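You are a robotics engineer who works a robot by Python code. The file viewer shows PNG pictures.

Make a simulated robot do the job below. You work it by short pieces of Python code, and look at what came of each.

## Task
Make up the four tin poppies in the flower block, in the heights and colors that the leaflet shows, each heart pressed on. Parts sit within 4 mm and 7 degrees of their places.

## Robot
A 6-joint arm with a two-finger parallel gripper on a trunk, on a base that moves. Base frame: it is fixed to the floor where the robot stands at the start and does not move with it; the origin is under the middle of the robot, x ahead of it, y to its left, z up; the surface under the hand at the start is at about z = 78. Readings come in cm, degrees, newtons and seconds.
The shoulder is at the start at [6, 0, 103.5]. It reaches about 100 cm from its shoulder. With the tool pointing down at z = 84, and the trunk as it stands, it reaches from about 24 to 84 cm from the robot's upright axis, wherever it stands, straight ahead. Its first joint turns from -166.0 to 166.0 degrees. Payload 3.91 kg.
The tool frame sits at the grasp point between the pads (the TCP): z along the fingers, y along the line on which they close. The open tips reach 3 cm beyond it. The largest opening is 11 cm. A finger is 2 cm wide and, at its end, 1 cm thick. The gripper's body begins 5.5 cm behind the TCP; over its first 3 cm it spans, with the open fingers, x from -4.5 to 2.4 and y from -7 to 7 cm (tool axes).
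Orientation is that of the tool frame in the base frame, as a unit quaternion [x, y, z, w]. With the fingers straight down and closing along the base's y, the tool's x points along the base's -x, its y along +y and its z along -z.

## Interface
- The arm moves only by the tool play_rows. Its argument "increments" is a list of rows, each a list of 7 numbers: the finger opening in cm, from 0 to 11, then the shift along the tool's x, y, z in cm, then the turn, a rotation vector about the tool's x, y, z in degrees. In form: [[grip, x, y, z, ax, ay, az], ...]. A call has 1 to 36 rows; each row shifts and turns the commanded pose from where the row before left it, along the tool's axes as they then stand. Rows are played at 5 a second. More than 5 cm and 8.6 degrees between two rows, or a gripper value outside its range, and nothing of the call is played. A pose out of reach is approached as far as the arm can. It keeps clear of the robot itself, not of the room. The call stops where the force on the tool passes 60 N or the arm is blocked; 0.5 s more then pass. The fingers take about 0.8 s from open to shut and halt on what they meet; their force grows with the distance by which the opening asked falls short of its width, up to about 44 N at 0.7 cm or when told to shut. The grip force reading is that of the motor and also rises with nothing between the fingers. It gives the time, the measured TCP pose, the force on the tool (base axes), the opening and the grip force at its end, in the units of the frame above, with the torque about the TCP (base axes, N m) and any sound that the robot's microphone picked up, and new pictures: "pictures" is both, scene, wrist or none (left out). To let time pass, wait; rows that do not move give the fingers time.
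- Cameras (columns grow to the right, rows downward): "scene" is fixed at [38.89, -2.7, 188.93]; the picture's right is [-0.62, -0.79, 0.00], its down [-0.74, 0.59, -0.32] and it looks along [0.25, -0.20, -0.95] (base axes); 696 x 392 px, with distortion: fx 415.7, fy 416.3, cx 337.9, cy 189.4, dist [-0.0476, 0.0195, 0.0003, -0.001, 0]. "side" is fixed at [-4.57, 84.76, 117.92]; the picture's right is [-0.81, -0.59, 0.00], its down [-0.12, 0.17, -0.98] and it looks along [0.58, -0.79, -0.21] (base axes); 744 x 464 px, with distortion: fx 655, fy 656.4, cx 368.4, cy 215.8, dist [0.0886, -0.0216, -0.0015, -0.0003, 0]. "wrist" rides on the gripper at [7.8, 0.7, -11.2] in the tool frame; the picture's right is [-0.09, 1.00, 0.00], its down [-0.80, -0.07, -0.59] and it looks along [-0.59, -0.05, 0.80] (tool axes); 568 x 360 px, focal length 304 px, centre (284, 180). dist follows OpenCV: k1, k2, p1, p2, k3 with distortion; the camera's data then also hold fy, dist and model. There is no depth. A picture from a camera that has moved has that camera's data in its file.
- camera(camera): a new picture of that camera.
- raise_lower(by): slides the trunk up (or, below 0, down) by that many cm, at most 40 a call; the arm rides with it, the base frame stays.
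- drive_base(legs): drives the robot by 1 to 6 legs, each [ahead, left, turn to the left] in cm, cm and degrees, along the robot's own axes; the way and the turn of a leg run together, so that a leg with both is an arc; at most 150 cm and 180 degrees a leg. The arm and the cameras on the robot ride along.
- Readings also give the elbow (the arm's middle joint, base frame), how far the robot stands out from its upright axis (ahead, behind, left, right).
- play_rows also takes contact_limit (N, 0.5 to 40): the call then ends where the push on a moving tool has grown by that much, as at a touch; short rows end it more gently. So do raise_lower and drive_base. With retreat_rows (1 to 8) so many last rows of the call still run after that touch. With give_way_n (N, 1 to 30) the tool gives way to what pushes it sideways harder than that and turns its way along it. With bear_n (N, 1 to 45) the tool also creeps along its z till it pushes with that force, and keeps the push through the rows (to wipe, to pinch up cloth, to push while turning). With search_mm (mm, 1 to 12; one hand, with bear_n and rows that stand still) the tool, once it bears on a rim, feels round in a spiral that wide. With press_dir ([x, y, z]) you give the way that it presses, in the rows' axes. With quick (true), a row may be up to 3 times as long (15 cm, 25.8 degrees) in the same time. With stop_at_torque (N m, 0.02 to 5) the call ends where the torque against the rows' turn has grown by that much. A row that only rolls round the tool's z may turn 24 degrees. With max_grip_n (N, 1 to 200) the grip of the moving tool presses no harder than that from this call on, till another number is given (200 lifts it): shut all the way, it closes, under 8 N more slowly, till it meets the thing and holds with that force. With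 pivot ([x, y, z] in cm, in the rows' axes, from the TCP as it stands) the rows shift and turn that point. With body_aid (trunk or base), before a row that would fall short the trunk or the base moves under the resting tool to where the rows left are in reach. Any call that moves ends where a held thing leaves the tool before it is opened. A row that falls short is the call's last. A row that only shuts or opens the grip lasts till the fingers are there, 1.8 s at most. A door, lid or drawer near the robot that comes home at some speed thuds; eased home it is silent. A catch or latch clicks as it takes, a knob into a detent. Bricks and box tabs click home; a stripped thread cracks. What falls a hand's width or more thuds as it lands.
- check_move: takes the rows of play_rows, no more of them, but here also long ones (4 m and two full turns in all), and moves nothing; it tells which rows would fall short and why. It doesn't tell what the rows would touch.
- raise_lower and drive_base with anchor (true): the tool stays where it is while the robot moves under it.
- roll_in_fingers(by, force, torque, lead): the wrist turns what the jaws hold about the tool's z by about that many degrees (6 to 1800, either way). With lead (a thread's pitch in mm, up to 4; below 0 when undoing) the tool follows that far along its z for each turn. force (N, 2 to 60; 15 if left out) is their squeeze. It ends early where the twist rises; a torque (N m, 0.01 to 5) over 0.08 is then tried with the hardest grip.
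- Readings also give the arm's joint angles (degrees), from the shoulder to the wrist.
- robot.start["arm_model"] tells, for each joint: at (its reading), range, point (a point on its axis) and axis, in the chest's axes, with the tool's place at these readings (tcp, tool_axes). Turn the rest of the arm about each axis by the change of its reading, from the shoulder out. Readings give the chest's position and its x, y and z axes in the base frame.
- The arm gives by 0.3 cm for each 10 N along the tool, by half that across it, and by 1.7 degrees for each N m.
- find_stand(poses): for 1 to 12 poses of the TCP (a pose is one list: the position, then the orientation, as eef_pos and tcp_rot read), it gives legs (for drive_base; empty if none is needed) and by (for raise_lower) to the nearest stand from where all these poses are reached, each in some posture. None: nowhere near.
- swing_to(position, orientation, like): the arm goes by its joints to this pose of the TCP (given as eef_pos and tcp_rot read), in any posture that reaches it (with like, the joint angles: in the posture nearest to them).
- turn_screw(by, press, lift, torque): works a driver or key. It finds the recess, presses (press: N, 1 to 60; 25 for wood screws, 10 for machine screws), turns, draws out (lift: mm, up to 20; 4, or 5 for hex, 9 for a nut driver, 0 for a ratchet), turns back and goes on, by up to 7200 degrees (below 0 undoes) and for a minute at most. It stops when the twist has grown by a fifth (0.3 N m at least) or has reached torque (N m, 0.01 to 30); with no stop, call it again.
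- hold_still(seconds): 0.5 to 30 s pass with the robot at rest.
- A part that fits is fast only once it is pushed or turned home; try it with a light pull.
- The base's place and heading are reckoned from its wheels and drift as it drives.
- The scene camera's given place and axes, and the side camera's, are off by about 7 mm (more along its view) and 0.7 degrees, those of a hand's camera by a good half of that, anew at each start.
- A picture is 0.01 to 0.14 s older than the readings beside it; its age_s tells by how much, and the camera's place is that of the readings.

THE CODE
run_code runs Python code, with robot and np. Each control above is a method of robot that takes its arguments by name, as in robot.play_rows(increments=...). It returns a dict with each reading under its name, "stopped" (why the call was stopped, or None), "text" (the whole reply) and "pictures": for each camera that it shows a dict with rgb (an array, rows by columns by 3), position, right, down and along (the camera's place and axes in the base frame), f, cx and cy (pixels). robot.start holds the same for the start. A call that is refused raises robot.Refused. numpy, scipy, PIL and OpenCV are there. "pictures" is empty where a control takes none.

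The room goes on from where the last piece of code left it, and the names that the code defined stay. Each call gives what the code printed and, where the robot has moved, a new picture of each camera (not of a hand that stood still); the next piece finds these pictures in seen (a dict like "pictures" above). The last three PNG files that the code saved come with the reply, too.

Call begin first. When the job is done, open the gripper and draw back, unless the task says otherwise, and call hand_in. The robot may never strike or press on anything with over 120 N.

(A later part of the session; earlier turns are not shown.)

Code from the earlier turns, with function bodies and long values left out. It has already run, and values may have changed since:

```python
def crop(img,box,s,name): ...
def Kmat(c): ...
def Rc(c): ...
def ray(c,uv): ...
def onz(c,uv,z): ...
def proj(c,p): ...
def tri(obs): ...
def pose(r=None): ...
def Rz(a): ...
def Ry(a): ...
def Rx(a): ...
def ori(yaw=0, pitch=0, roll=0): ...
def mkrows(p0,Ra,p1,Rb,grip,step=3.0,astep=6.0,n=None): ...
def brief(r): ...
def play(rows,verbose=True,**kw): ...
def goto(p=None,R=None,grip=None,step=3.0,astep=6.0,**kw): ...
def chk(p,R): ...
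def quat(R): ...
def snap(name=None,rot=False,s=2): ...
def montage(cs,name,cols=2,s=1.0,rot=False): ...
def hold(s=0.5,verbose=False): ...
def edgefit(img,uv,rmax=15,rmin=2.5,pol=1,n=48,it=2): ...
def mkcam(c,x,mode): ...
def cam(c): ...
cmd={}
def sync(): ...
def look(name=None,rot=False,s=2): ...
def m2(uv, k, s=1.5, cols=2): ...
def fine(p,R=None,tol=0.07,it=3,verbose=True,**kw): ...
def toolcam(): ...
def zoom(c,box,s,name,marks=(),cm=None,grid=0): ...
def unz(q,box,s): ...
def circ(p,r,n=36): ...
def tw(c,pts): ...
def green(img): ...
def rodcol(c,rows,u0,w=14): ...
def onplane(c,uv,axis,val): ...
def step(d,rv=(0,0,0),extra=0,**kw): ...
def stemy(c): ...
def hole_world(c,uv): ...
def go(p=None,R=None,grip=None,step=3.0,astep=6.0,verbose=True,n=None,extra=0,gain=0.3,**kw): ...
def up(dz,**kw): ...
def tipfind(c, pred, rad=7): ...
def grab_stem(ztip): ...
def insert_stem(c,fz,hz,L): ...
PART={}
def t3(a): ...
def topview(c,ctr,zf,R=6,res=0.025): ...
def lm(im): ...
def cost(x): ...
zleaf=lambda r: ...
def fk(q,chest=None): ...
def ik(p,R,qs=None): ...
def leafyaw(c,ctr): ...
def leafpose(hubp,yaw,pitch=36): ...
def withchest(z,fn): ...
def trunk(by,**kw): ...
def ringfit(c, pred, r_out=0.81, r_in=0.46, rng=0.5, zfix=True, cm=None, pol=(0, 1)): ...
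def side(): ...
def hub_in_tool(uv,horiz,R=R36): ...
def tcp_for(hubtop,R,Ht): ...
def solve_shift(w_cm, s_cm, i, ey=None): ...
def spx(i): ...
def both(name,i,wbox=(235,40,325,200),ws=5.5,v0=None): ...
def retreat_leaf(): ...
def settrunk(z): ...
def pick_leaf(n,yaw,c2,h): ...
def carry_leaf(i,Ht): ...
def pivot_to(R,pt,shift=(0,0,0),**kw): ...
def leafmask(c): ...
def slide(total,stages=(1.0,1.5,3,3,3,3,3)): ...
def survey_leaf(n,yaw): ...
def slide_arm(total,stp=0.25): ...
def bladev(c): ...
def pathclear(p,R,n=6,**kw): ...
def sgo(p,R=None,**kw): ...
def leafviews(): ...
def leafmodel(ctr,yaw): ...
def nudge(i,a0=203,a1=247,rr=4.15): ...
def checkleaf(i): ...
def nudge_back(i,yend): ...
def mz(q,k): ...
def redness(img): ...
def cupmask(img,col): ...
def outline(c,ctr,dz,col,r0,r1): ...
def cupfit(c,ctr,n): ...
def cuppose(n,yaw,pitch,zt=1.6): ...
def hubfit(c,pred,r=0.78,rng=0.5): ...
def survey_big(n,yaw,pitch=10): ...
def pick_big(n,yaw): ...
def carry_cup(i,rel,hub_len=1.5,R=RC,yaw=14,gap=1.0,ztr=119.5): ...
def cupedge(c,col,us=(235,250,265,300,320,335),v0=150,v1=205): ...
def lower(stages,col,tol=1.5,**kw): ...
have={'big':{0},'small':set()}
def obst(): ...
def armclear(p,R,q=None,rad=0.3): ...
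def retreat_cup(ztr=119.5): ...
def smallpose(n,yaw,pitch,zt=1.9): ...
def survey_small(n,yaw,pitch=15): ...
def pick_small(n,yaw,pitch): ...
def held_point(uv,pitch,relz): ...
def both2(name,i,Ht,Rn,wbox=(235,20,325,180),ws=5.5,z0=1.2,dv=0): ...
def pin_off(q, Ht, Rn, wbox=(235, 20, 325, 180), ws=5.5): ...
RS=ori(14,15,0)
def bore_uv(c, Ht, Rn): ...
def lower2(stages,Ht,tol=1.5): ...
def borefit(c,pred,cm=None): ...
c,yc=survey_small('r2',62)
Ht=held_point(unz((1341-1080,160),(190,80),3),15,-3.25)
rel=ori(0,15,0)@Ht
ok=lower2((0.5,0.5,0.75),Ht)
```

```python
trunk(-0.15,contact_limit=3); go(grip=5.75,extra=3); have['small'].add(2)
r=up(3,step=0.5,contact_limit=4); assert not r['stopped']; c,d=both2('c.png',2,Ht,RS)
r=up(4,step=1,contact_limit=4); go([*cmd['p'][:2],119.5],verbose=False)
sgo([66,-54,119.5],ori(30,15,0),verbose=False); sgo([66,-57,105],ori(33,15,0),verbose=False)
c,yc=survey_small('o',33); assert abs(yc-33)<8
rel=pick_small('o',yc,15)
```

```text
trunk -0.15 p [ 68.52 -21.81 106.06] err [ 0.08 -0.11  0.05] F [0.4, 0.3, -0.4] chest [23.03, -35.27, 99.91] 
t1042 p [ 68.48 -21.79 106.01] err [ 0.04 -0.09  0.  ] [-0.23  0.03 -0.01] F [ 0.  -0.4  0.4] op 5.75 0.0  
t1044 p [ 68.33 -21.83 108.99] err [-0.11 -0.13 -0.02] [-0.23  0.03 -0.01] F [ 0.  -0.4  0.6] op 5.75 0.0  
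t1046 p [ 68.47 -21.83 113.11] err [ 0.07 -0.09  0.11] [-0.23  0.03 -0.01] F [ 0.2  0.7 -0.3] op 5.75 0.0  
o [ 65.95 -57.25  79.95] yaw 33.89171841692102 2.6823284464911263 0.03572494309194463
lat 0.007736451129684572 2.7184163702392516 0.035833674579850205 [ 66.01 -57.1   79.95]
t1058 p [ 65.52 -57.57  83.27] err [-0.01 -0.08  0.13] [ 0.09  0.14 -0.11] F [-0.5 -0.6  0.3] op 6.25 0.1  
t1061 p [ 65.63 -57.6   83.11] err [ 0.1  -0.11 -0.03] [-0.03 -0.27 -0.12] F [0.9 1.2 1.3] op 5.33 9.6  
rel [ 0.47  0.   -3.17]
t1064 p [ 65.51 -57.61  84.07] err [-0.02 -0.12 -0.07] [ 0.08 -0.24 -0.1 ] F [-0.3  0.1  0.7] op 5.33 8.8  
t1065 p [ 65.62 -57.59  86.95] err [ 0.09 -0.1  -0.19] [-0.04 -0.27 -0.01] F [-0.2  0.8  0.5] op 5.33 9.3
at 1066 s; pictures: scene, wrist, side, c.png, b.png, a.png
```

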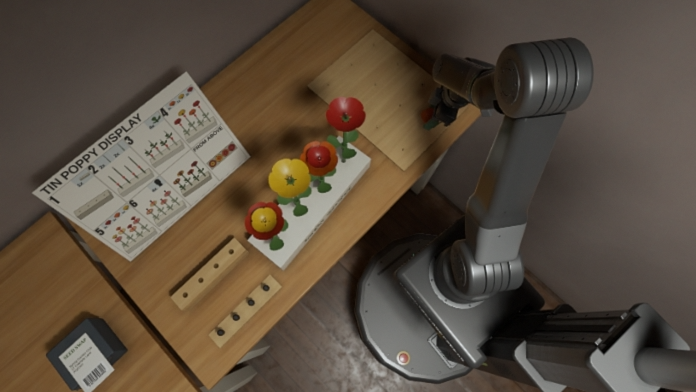

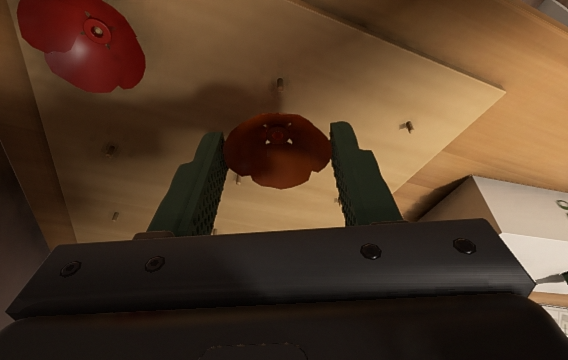

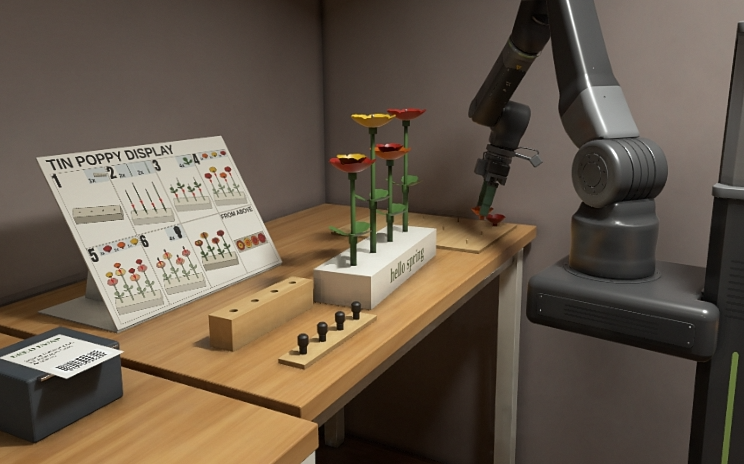

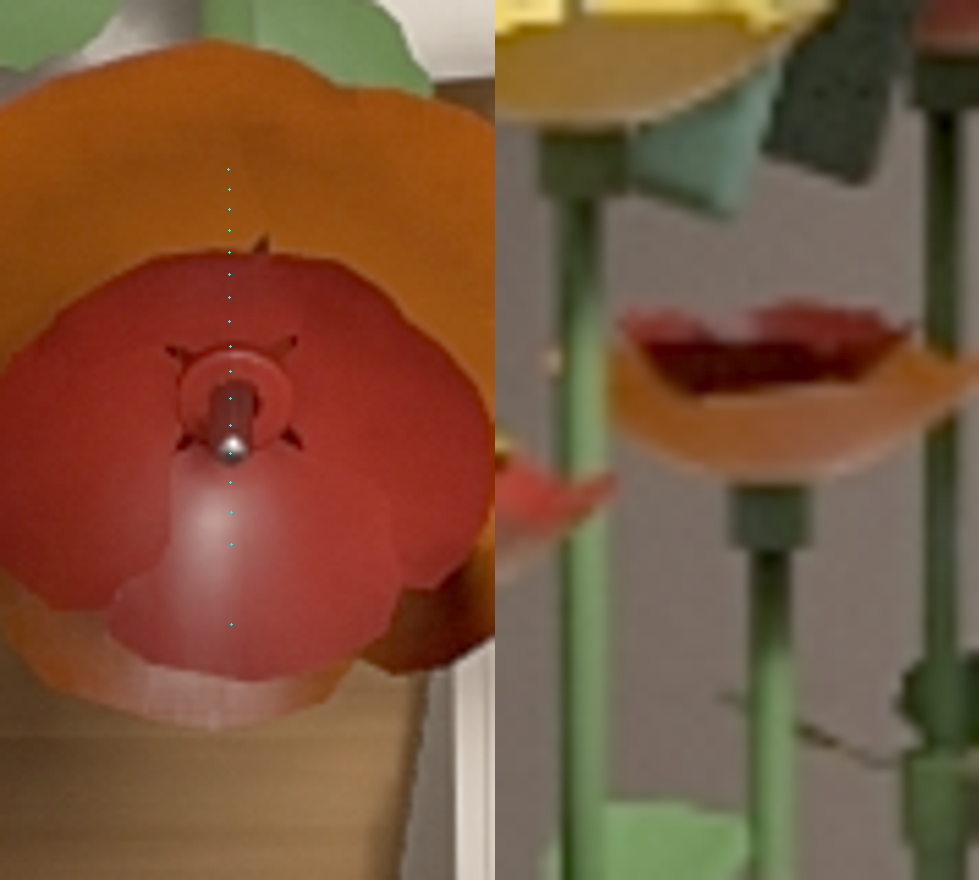

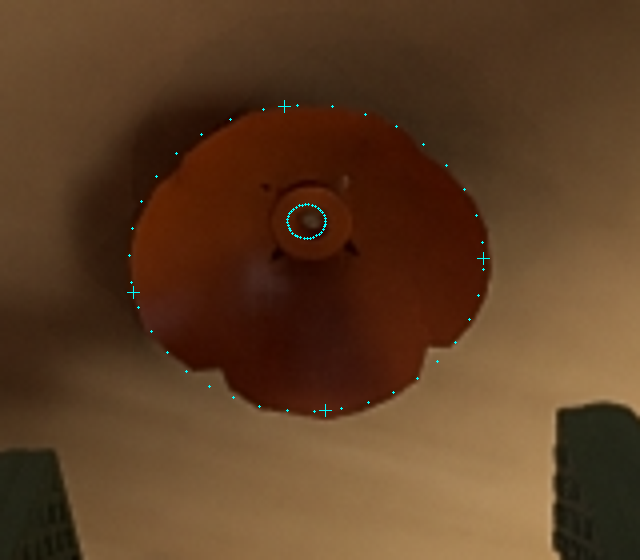

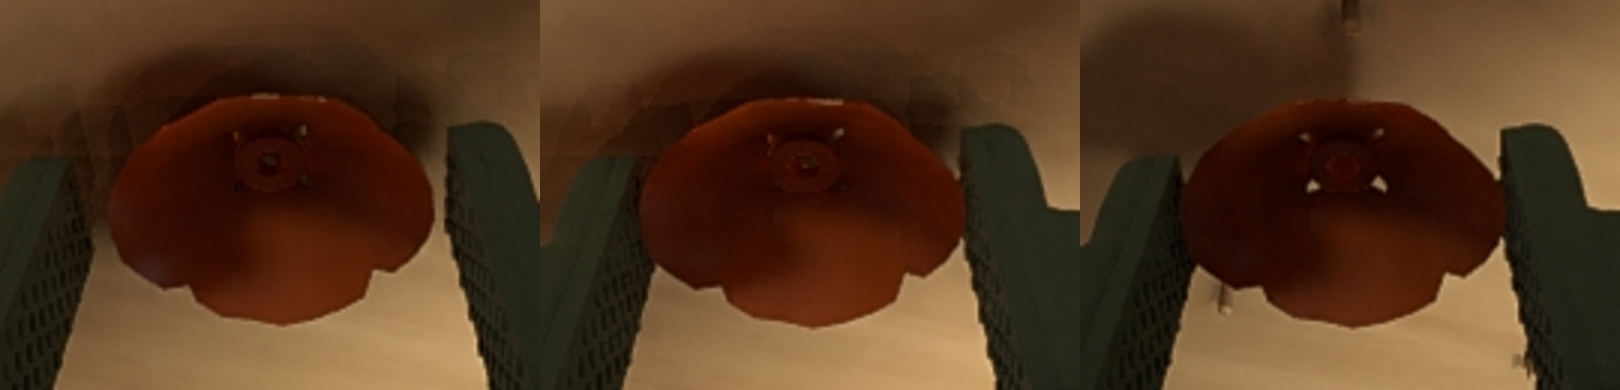

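```python
Ht=held_point(unz((1343-1080,166),(190,80),3),15,-3.15); rel=ori(0,15,0)@Ht
print(Ht,rel)
sgo(cmd['p']+[0,0,6]); carry_cup(1,rel,hub_len=1.2,R=RS,gap=2.0); both2('a.png',1,Ht,RS)
```

```text
[0.19 0.03 3.21] [ 0.65  0.03 -3.15]
t1066 p [ 65.5  -57.6   93.37] err [-0.06 -0.08  0.29] [ 0.04 -0.11 -0.13] F [0.  0.4 0. ] op 5.33 9.0  
trunk 3.5 p [ 65.57 -57.79 104.79] err [ 0.03 -0.19  0.06] F [-1.3, 0.2, 0.3] chest [23.08, -35.48, 103.34] 
(array([-43.,  10.,   0.,  89.,  -8.,  67.,  31.]), np.float64(0.0), {'fore': 21.2, 'wr': 21.1, 'w2': 14.8, 'body': 11.1, 'back': 13.8, 'cam': 14.8})
t1077 p [ 66.16 -13.34 116.47] err [ 0.15 -0.05 -0.18] [ 0.    0.18 -0.09] F [ 0.2  0.4 -0.7] op 5.33 8.7
at 1077 s; pictures: scene, wrist, side, a.png
```

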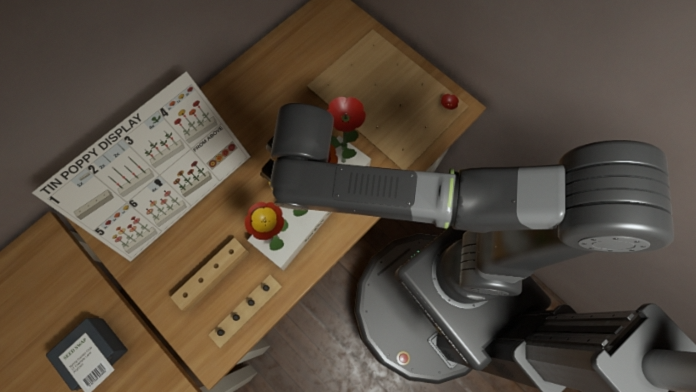

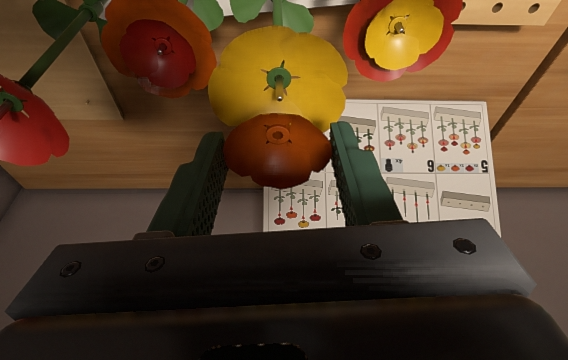

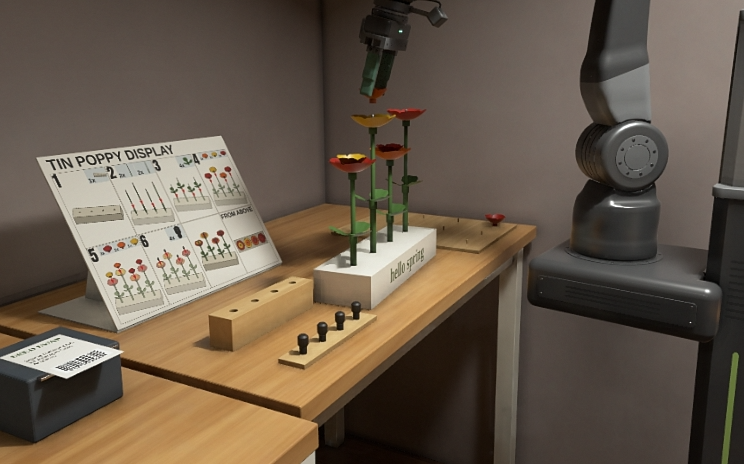

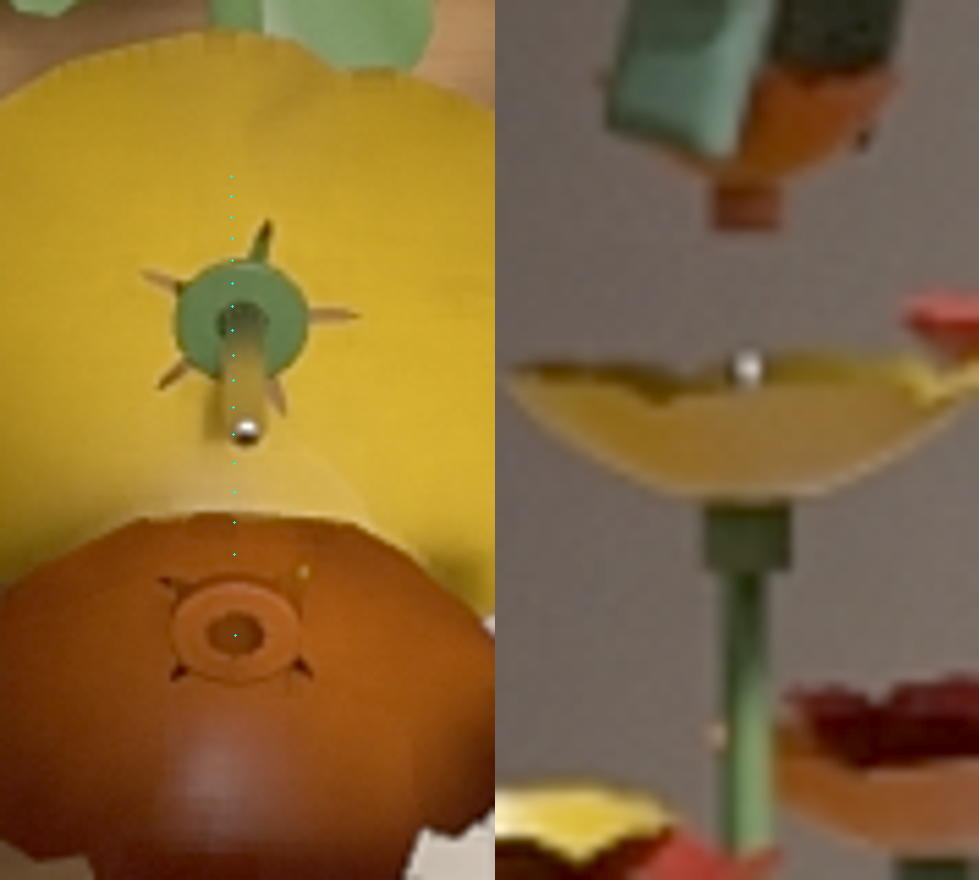

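```python
d=solve_shift(11/5.5*0.06, 2/11*spx(1),1); print(d,spx(1))
step([*d,0]); trunk(-1.6,contact_limit=3); both2('a.png',1,Ht,RS)
```

```text
[-0.11  0.1 ] 0.18307566412213738
trunk -1.6 p [ 66.06 -13.16 114.85] err [ 0.12  0.05 -0.15] F [-0.4, -0.3, 0.1] chest [23.08, -35.28, 101.85]
at 1080 s; pictures: scene, wrist, side, a.png
```

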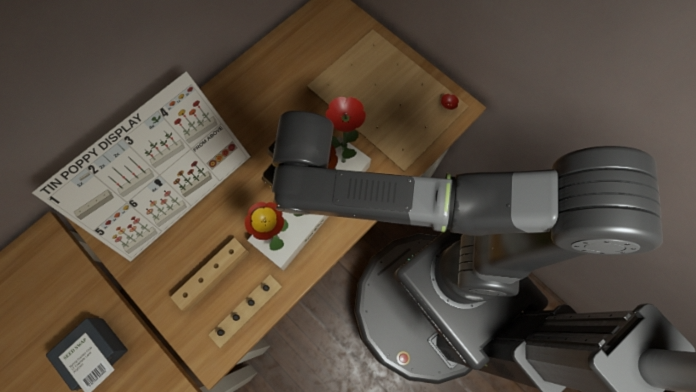

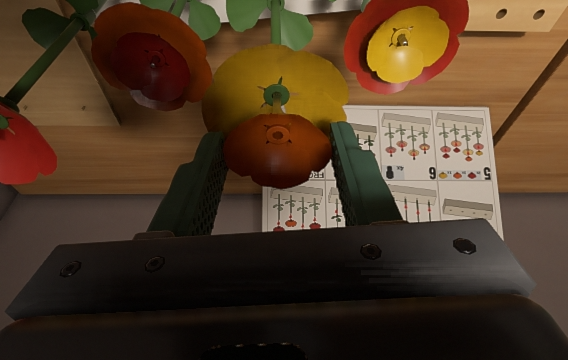

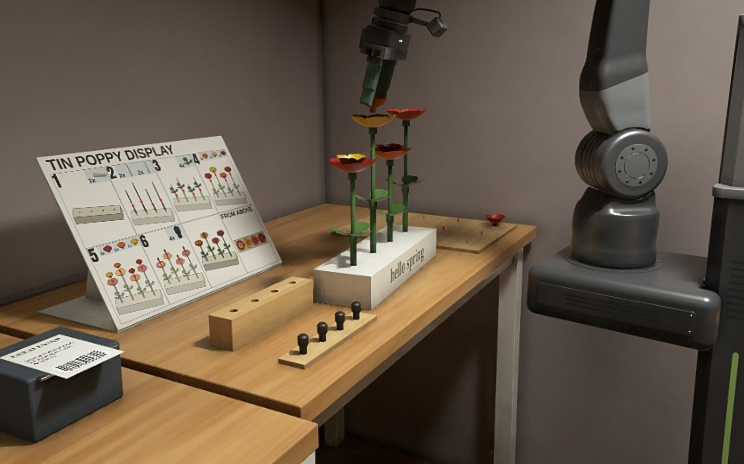

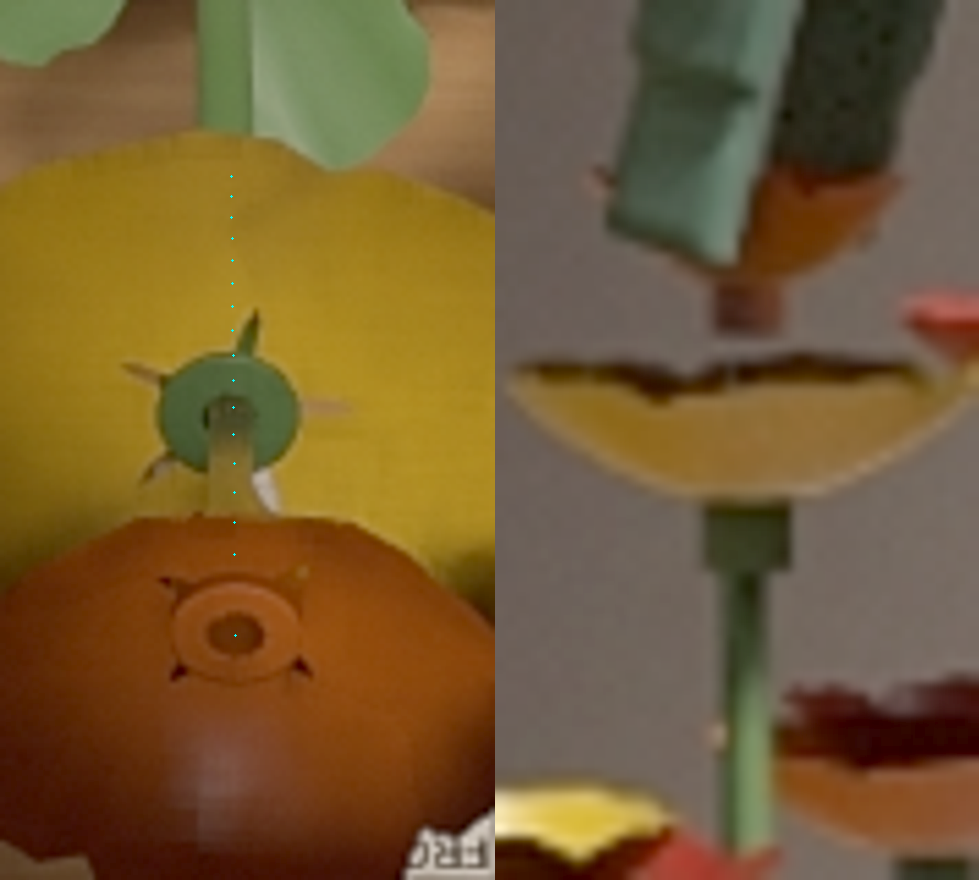

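```python
lower2((0.5,0.5,0.75),Ht)
```

```text
done 0.5 shift [0 0] 1.0 F [0.3, -0.3, -0.3] 
   done 1.0 shift [0 0] 0.99 F [-0.1, 0.7, -0.3] 
   done 1.75 shift [0 0] 0.81 F [0.9, -0.6, -0.1]
at 1085 s; pictures: scene, wrist, side
```

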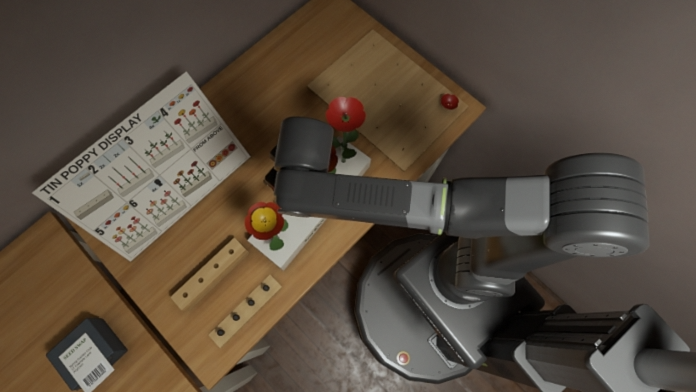

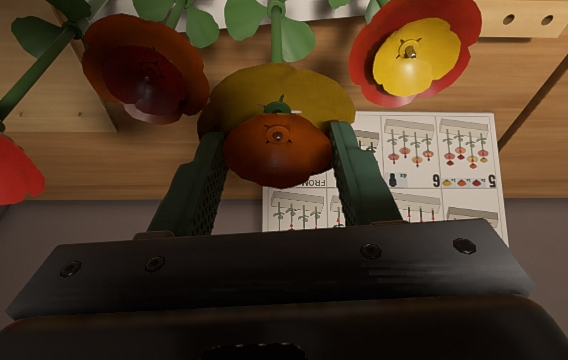

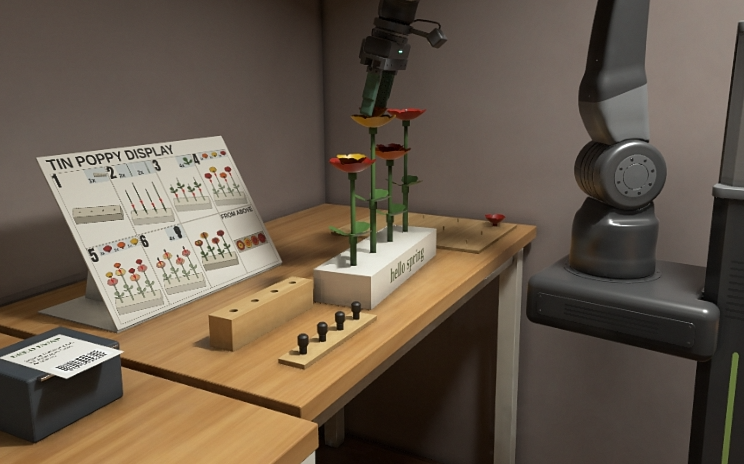

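```python
trunk(-0.15,contact_limit=3); both2('a.png',1,Ht,RS)
go(grip=5.75,extra=3); have['small'].add(1); both2('b.png',1,Ht,RS)
up(3,step=0.5,contact_limit=4); both2('c.png',1,Ht,RS)
```

```text
trunk -0.15 p [ 65.89 -13.17 113.02] err [-0.05  0.04 -0.08] F [-1.1, -0.5, 0.1] chest [23.09, -35.31, 100.12] 
t1088 p [ 65.89 -13.12 113.04] err [-0.05  0.09 -0.06] [ 0.    0.18 -0.09] F [0.  0.  0.3] op 5.74 0.1  
t1090 p [ 65.96 -13.35 116.03] err [ 0.02 -0.14 -0.07] [ 0.    0.18 -0.09] F [0.8 0.3 0.7] op 5.74 0.2
at 1090 s; pictures: scene, wrist, side, a.png, b.png, c.png
```

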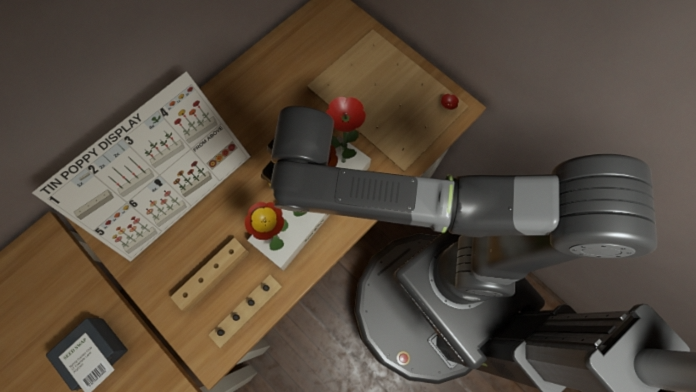

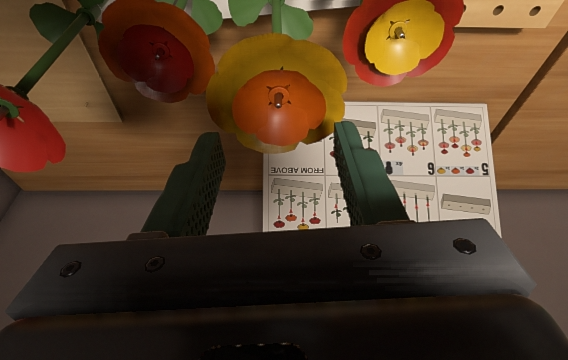

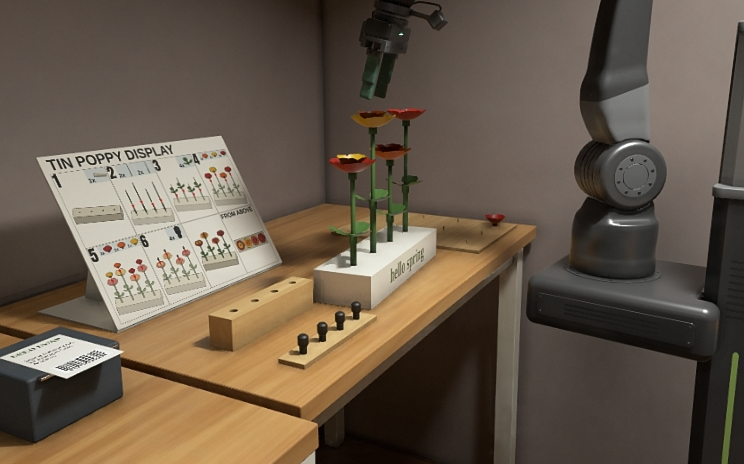

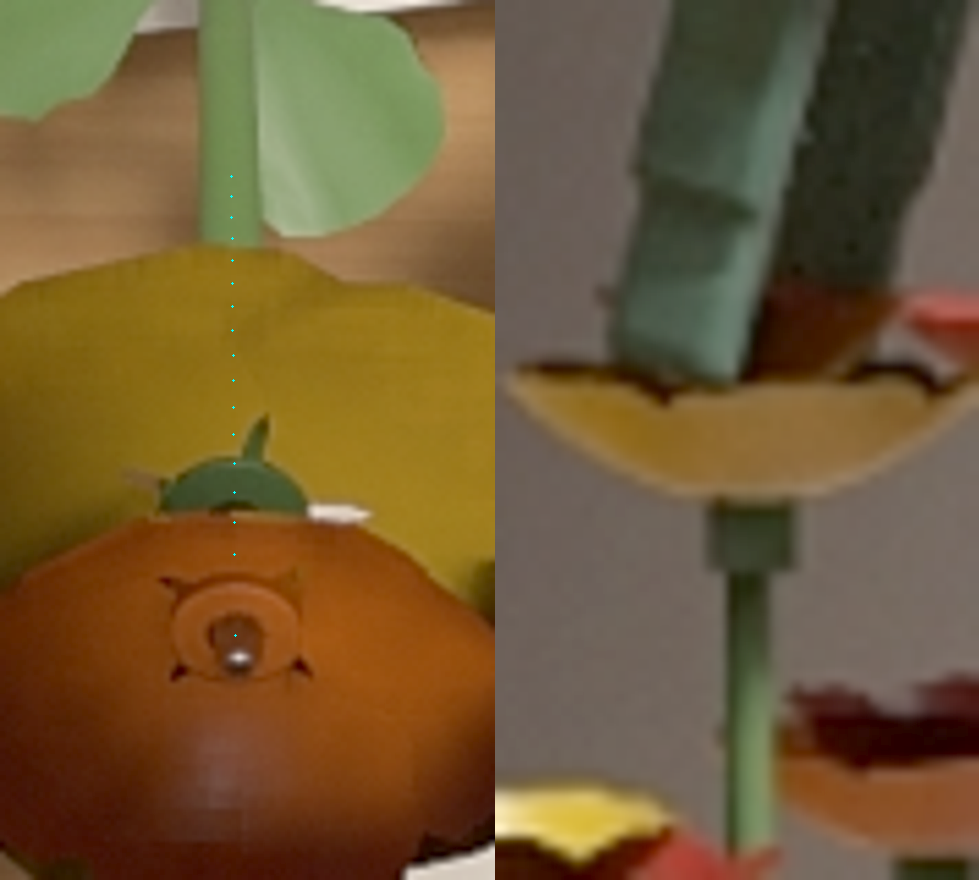

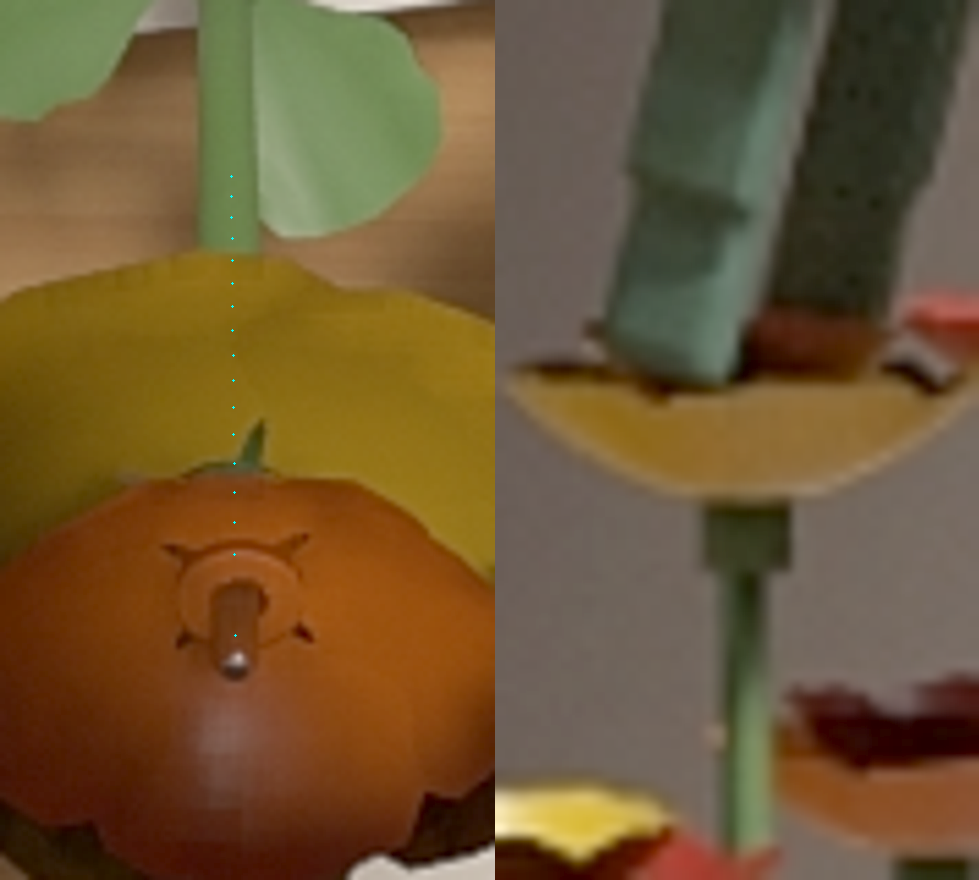

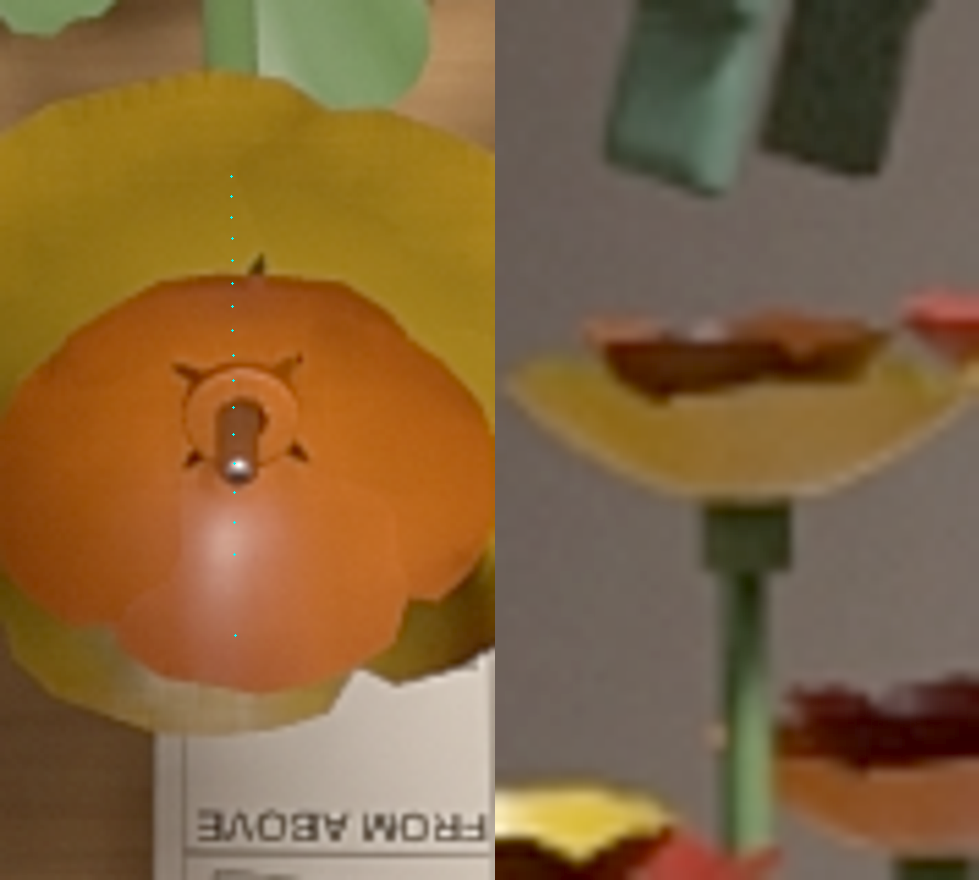

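```python
import inspect
trunk(3.4)
print(cmd['p'])
sgo([66,-54,119.5],ori(5,15,0)); sgo([67,-65,105],ori(-7,15,0))
c,yc=survey_small('r1',-7); print(yc,PART['r1'])
```

```text
trunk 3.4 p [ 65.97 -13.29 119.47] err [ 0.02 -0.04 -0.01] F [0.4, 0.1, -0.5] chest [23.03, -35.3, 103.12] 
[ 65.95 -13.25 119.48]
t1095 p [ 66.1  -54.1  119.55] err [ 0.1  -0.1   0.05] [0.11 0.04 0.33] F [0.6 0.6 0. ] op 5.74 0.1  
t1097 p [ 67.05 -64.97 104.82] err [ 0.05  0.03 -0.18] [ 0.14  0.14 -0.15] F [-0.1 -0.2  0.4] op 5.74 0.1  
r1 [ 67.39 -67.16  79.95] yaw -7.169818011910169 2.6748564937252586 0.022794051429588125
-7.169818011910169 [ 67.39 -67.16  79.95]
at 1101 s; pictures: scene, wrist, side, b.png
```

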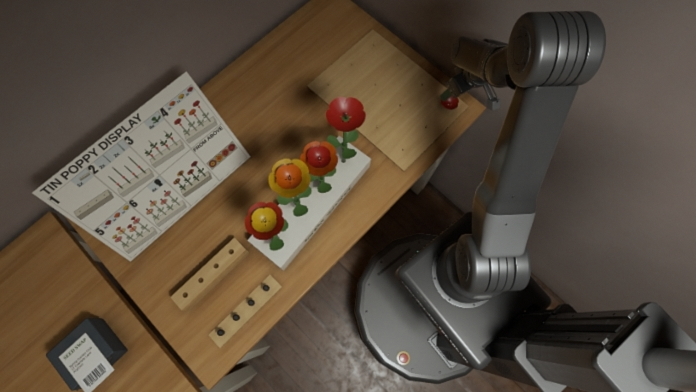

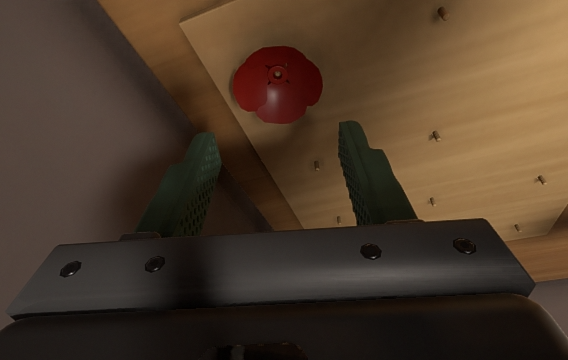

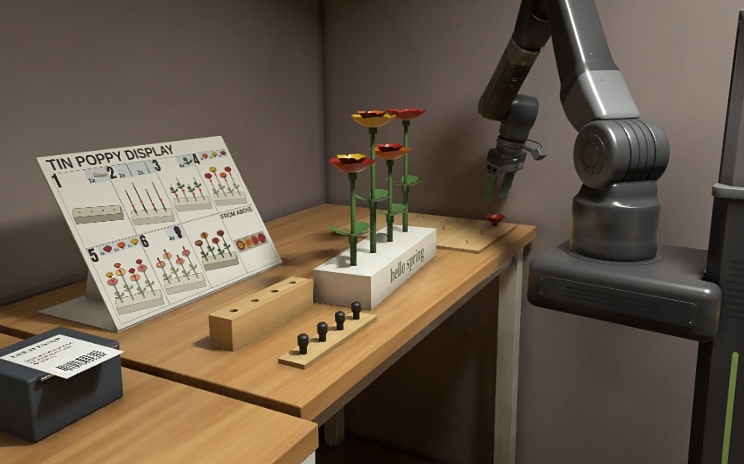

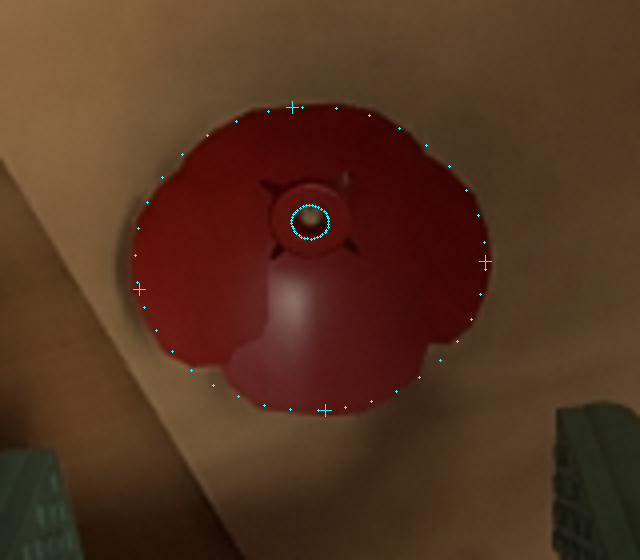

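```python
rel=pick_small('r1',yc,15); print(rel)
```

```text
lat 0.1328982499275873 2.6795680573087943 0.021301645502789013 [ 67.28 -67.12  79.95]
t1104 p [ 67.02 -67.01  83.16] err [ 0.1  -0.01  0.02] [0.14 0.14 0.02] F [-0.2  0.7 -1.1] op 6.24 0.0  
t1107 p [ 66.86 -66.98  83.17] err [-0.06  0.02  0.03] [-0.09  0.03 -0.02] F [0.5 0.9 2.4] op 5.36 5.5  
rel [ 0.53  0.   -3.2 ]
t1109 p [ 66.84 -67.08  84.16] err [-0.08 -0.08  0.02] [-0.09  0.16 -0.01] F [ 0.1 -0.1 -0.1] op 5.36 5.4  
t1111 p [ 67.03 -66.97  87.17] err [0.11 0.03 0.03] [-0.09  0.16 -0.01] F [0.6 0.7 0.5] op 5.36 5.7  
[ 0.53  0.   -3.2 ]
at 1111 s; pictures: scene, wrist, side, a.png
```

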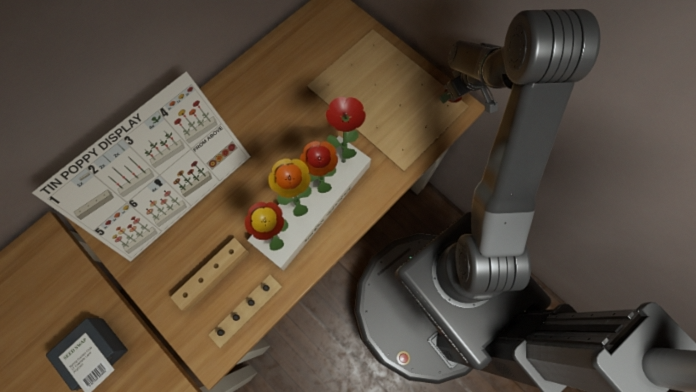

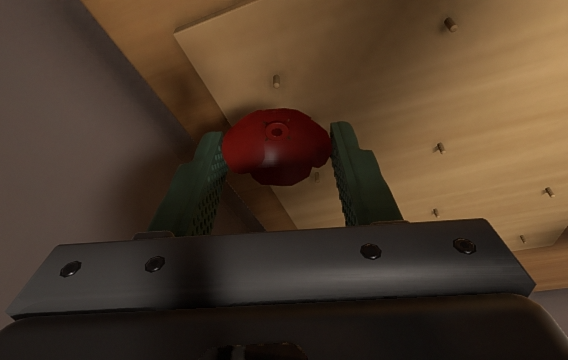

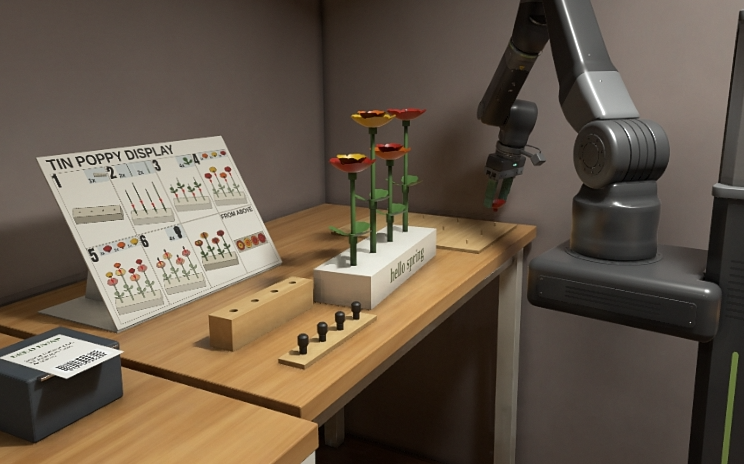

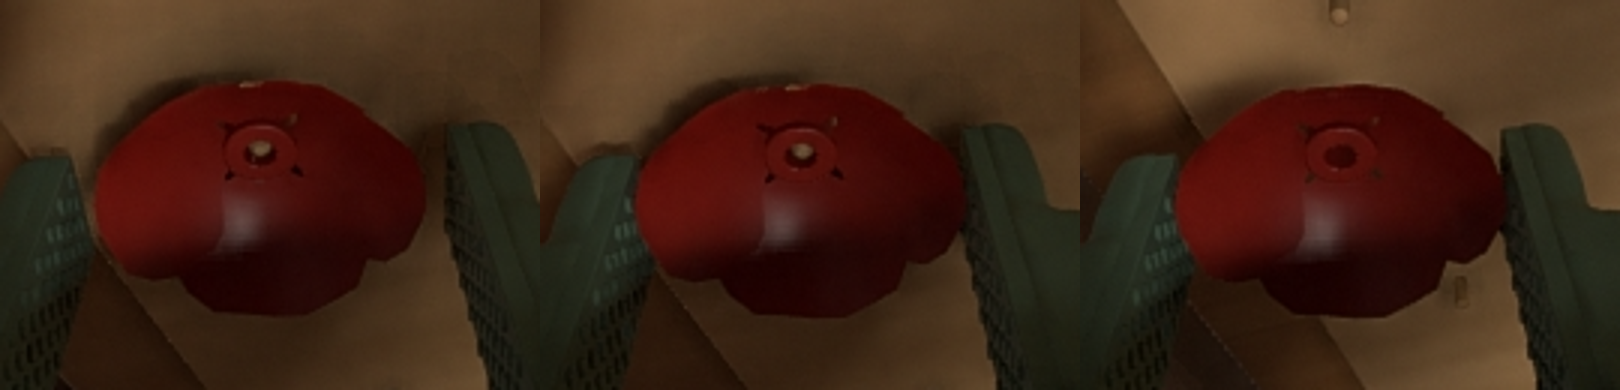

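```python
Ht=held_point(unz((1341-1080,156),(190,80),3),15,-3.17); rel=ori(0,15,0)@Ht
print(Ht,rel)
sgo(cmd['p']+[0,0,6]); carry_cup(3,rel,hub_len=1.2,R=RS,gap=2.0); both2('a.png',3,Ht,RS)
```

```text
[0.41 0.02 3.17] [ 0.42  0.02 -3.17]
t1112 p [ 66.95 -66.88  93.24] err [-0.    0.11  0.09] [-0.09  0.16 -0.01] F [ 0.4 -0.1  0. ] op 5.36 5.5  
(array([-15.,   8.,   0.,  90.,  -0.,  67.,   2.]), np.float64(0.0), {'fore': 21.6, 'wr': 21.3, 'w2': 14.8, 'body': 11.1, 'back': 13.8, 'cam': 14.7})
t1121 p [ 70.55 -30.92 116.74] err [ 0.04 -0.    0.07] [-0.44  0.01 -0.15] F [-0.3 -0.5 -0.4] op 5.36 5.4
at 1122 s; pictures: scene, wrist, side, a.png
```

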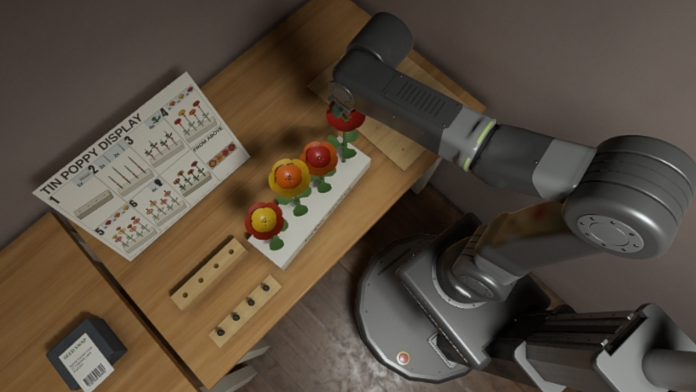

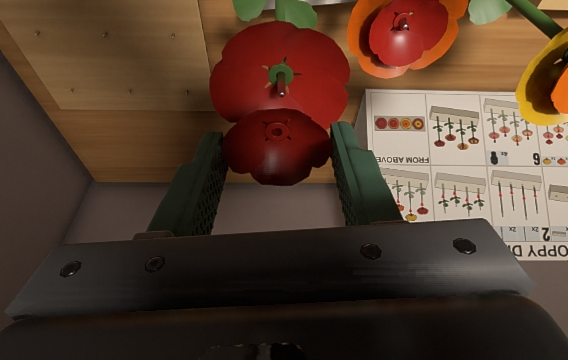

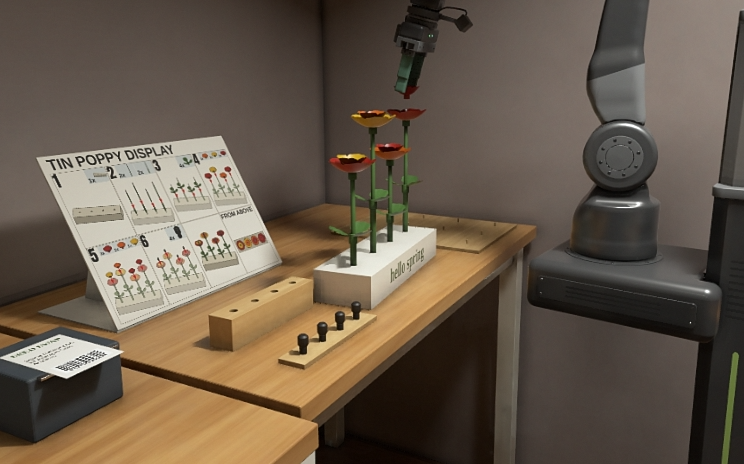

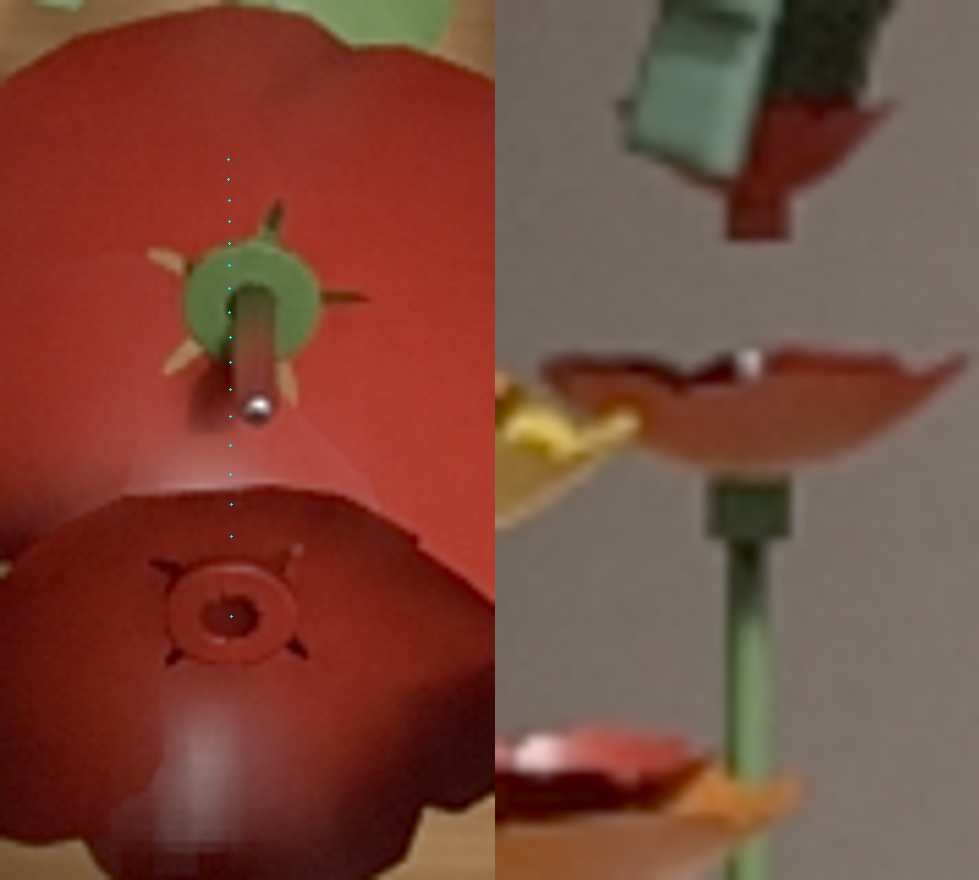

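```python
d=solve_shift(26/5.5*0.06, -9/11*spx(3),3); print(d,spx(3))
step([*d,0]); trunk(-0.7,contact_limit=3); both2('a.png',3,Ht,RS)
```

```text
[0.01 0.3 ] 0.20819707328244277
trunk -0.7 p [ 70.48 -30.51 115.92] err [-0.06  0.11 -0.07] F [-0.8, 0.1, 0.2] chest [23.04, -35.38, 102.82]
at 1124 s; pictures: scene, wrist, side, a.png
```

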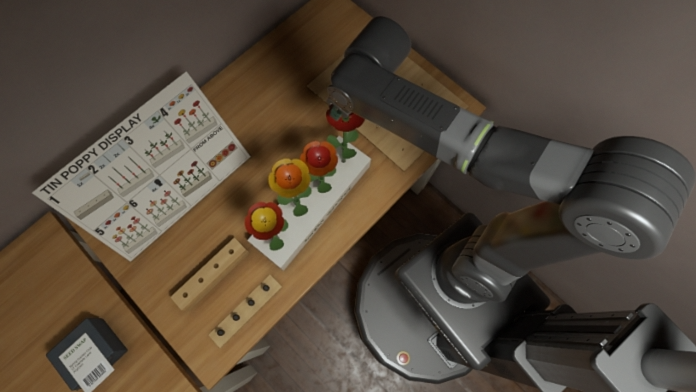

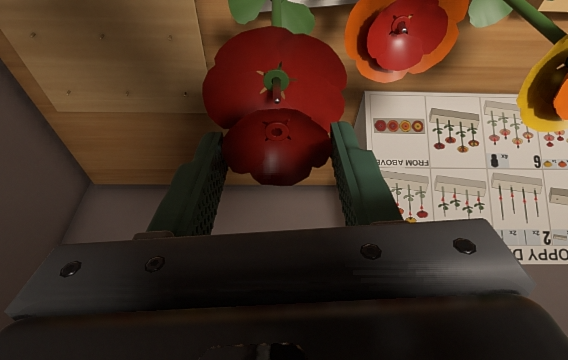

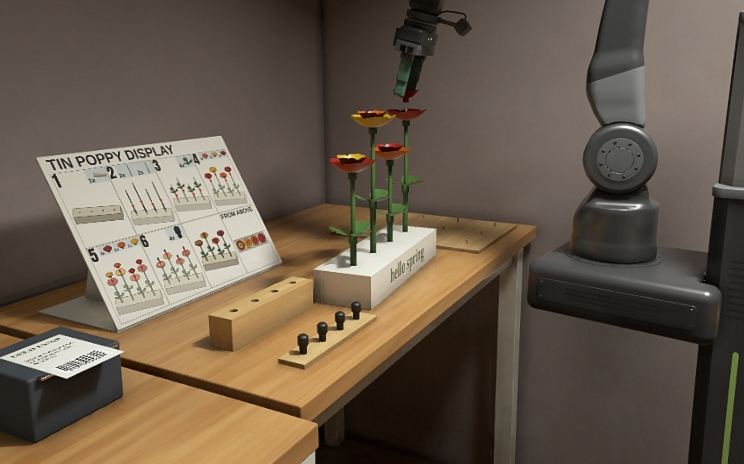

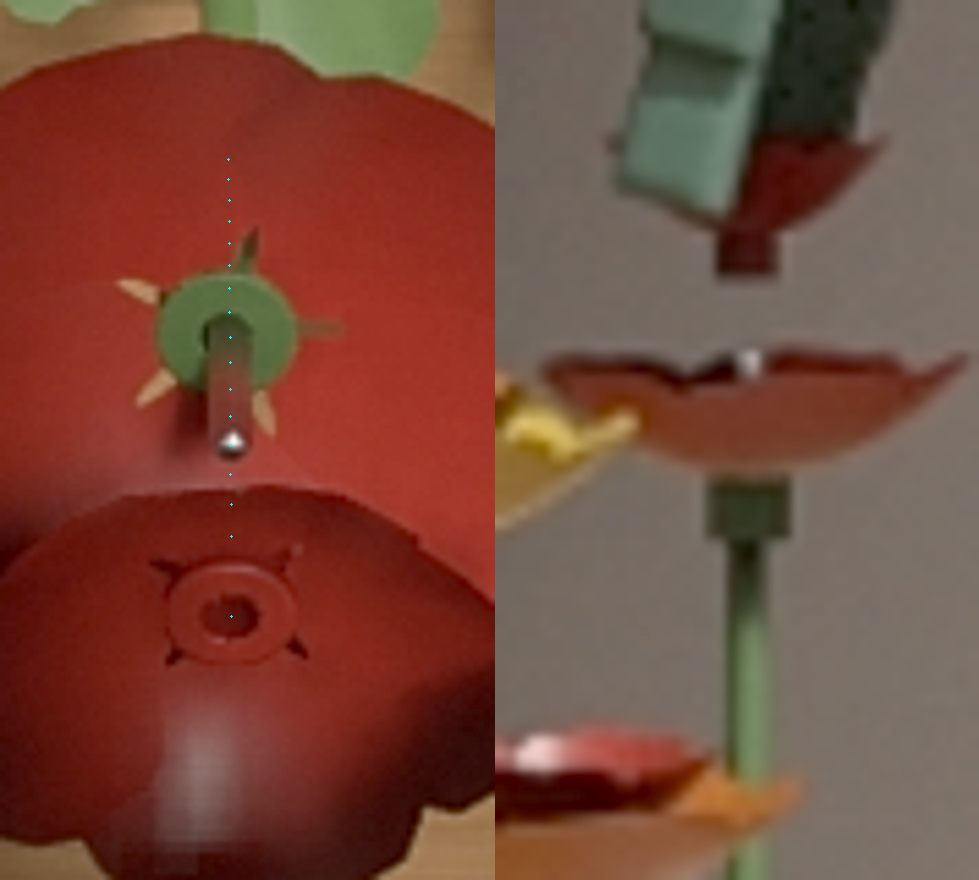

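```python
trunk(-1.0,contact_limit=3); both2('a.png',3,Ht,RS); lower2((0.5,0.5,0.75),Ht); both2('b.png',3,Ht,RS)
```

```text
trunk -1.0 p [ 70.49 -30.6  115.01] err [-0.05  0.02  0.02] F [-0.4, 0.3, 0.4] chest [23.09, -35.28, 101.72] 
   done 0.5 shift [0 0] 0.99 F [-0.3, -0.1, 0.2] 
   done 1.0 shift [0 0] 0.98 F [-0.1, 0.2, -0.9] 
   done 1.75 shift [0 0] 0.69 F [-0.2, 0.5, -0.2]
at 1131 s; pictures: scene, wrist, side, a.png, b.png
```

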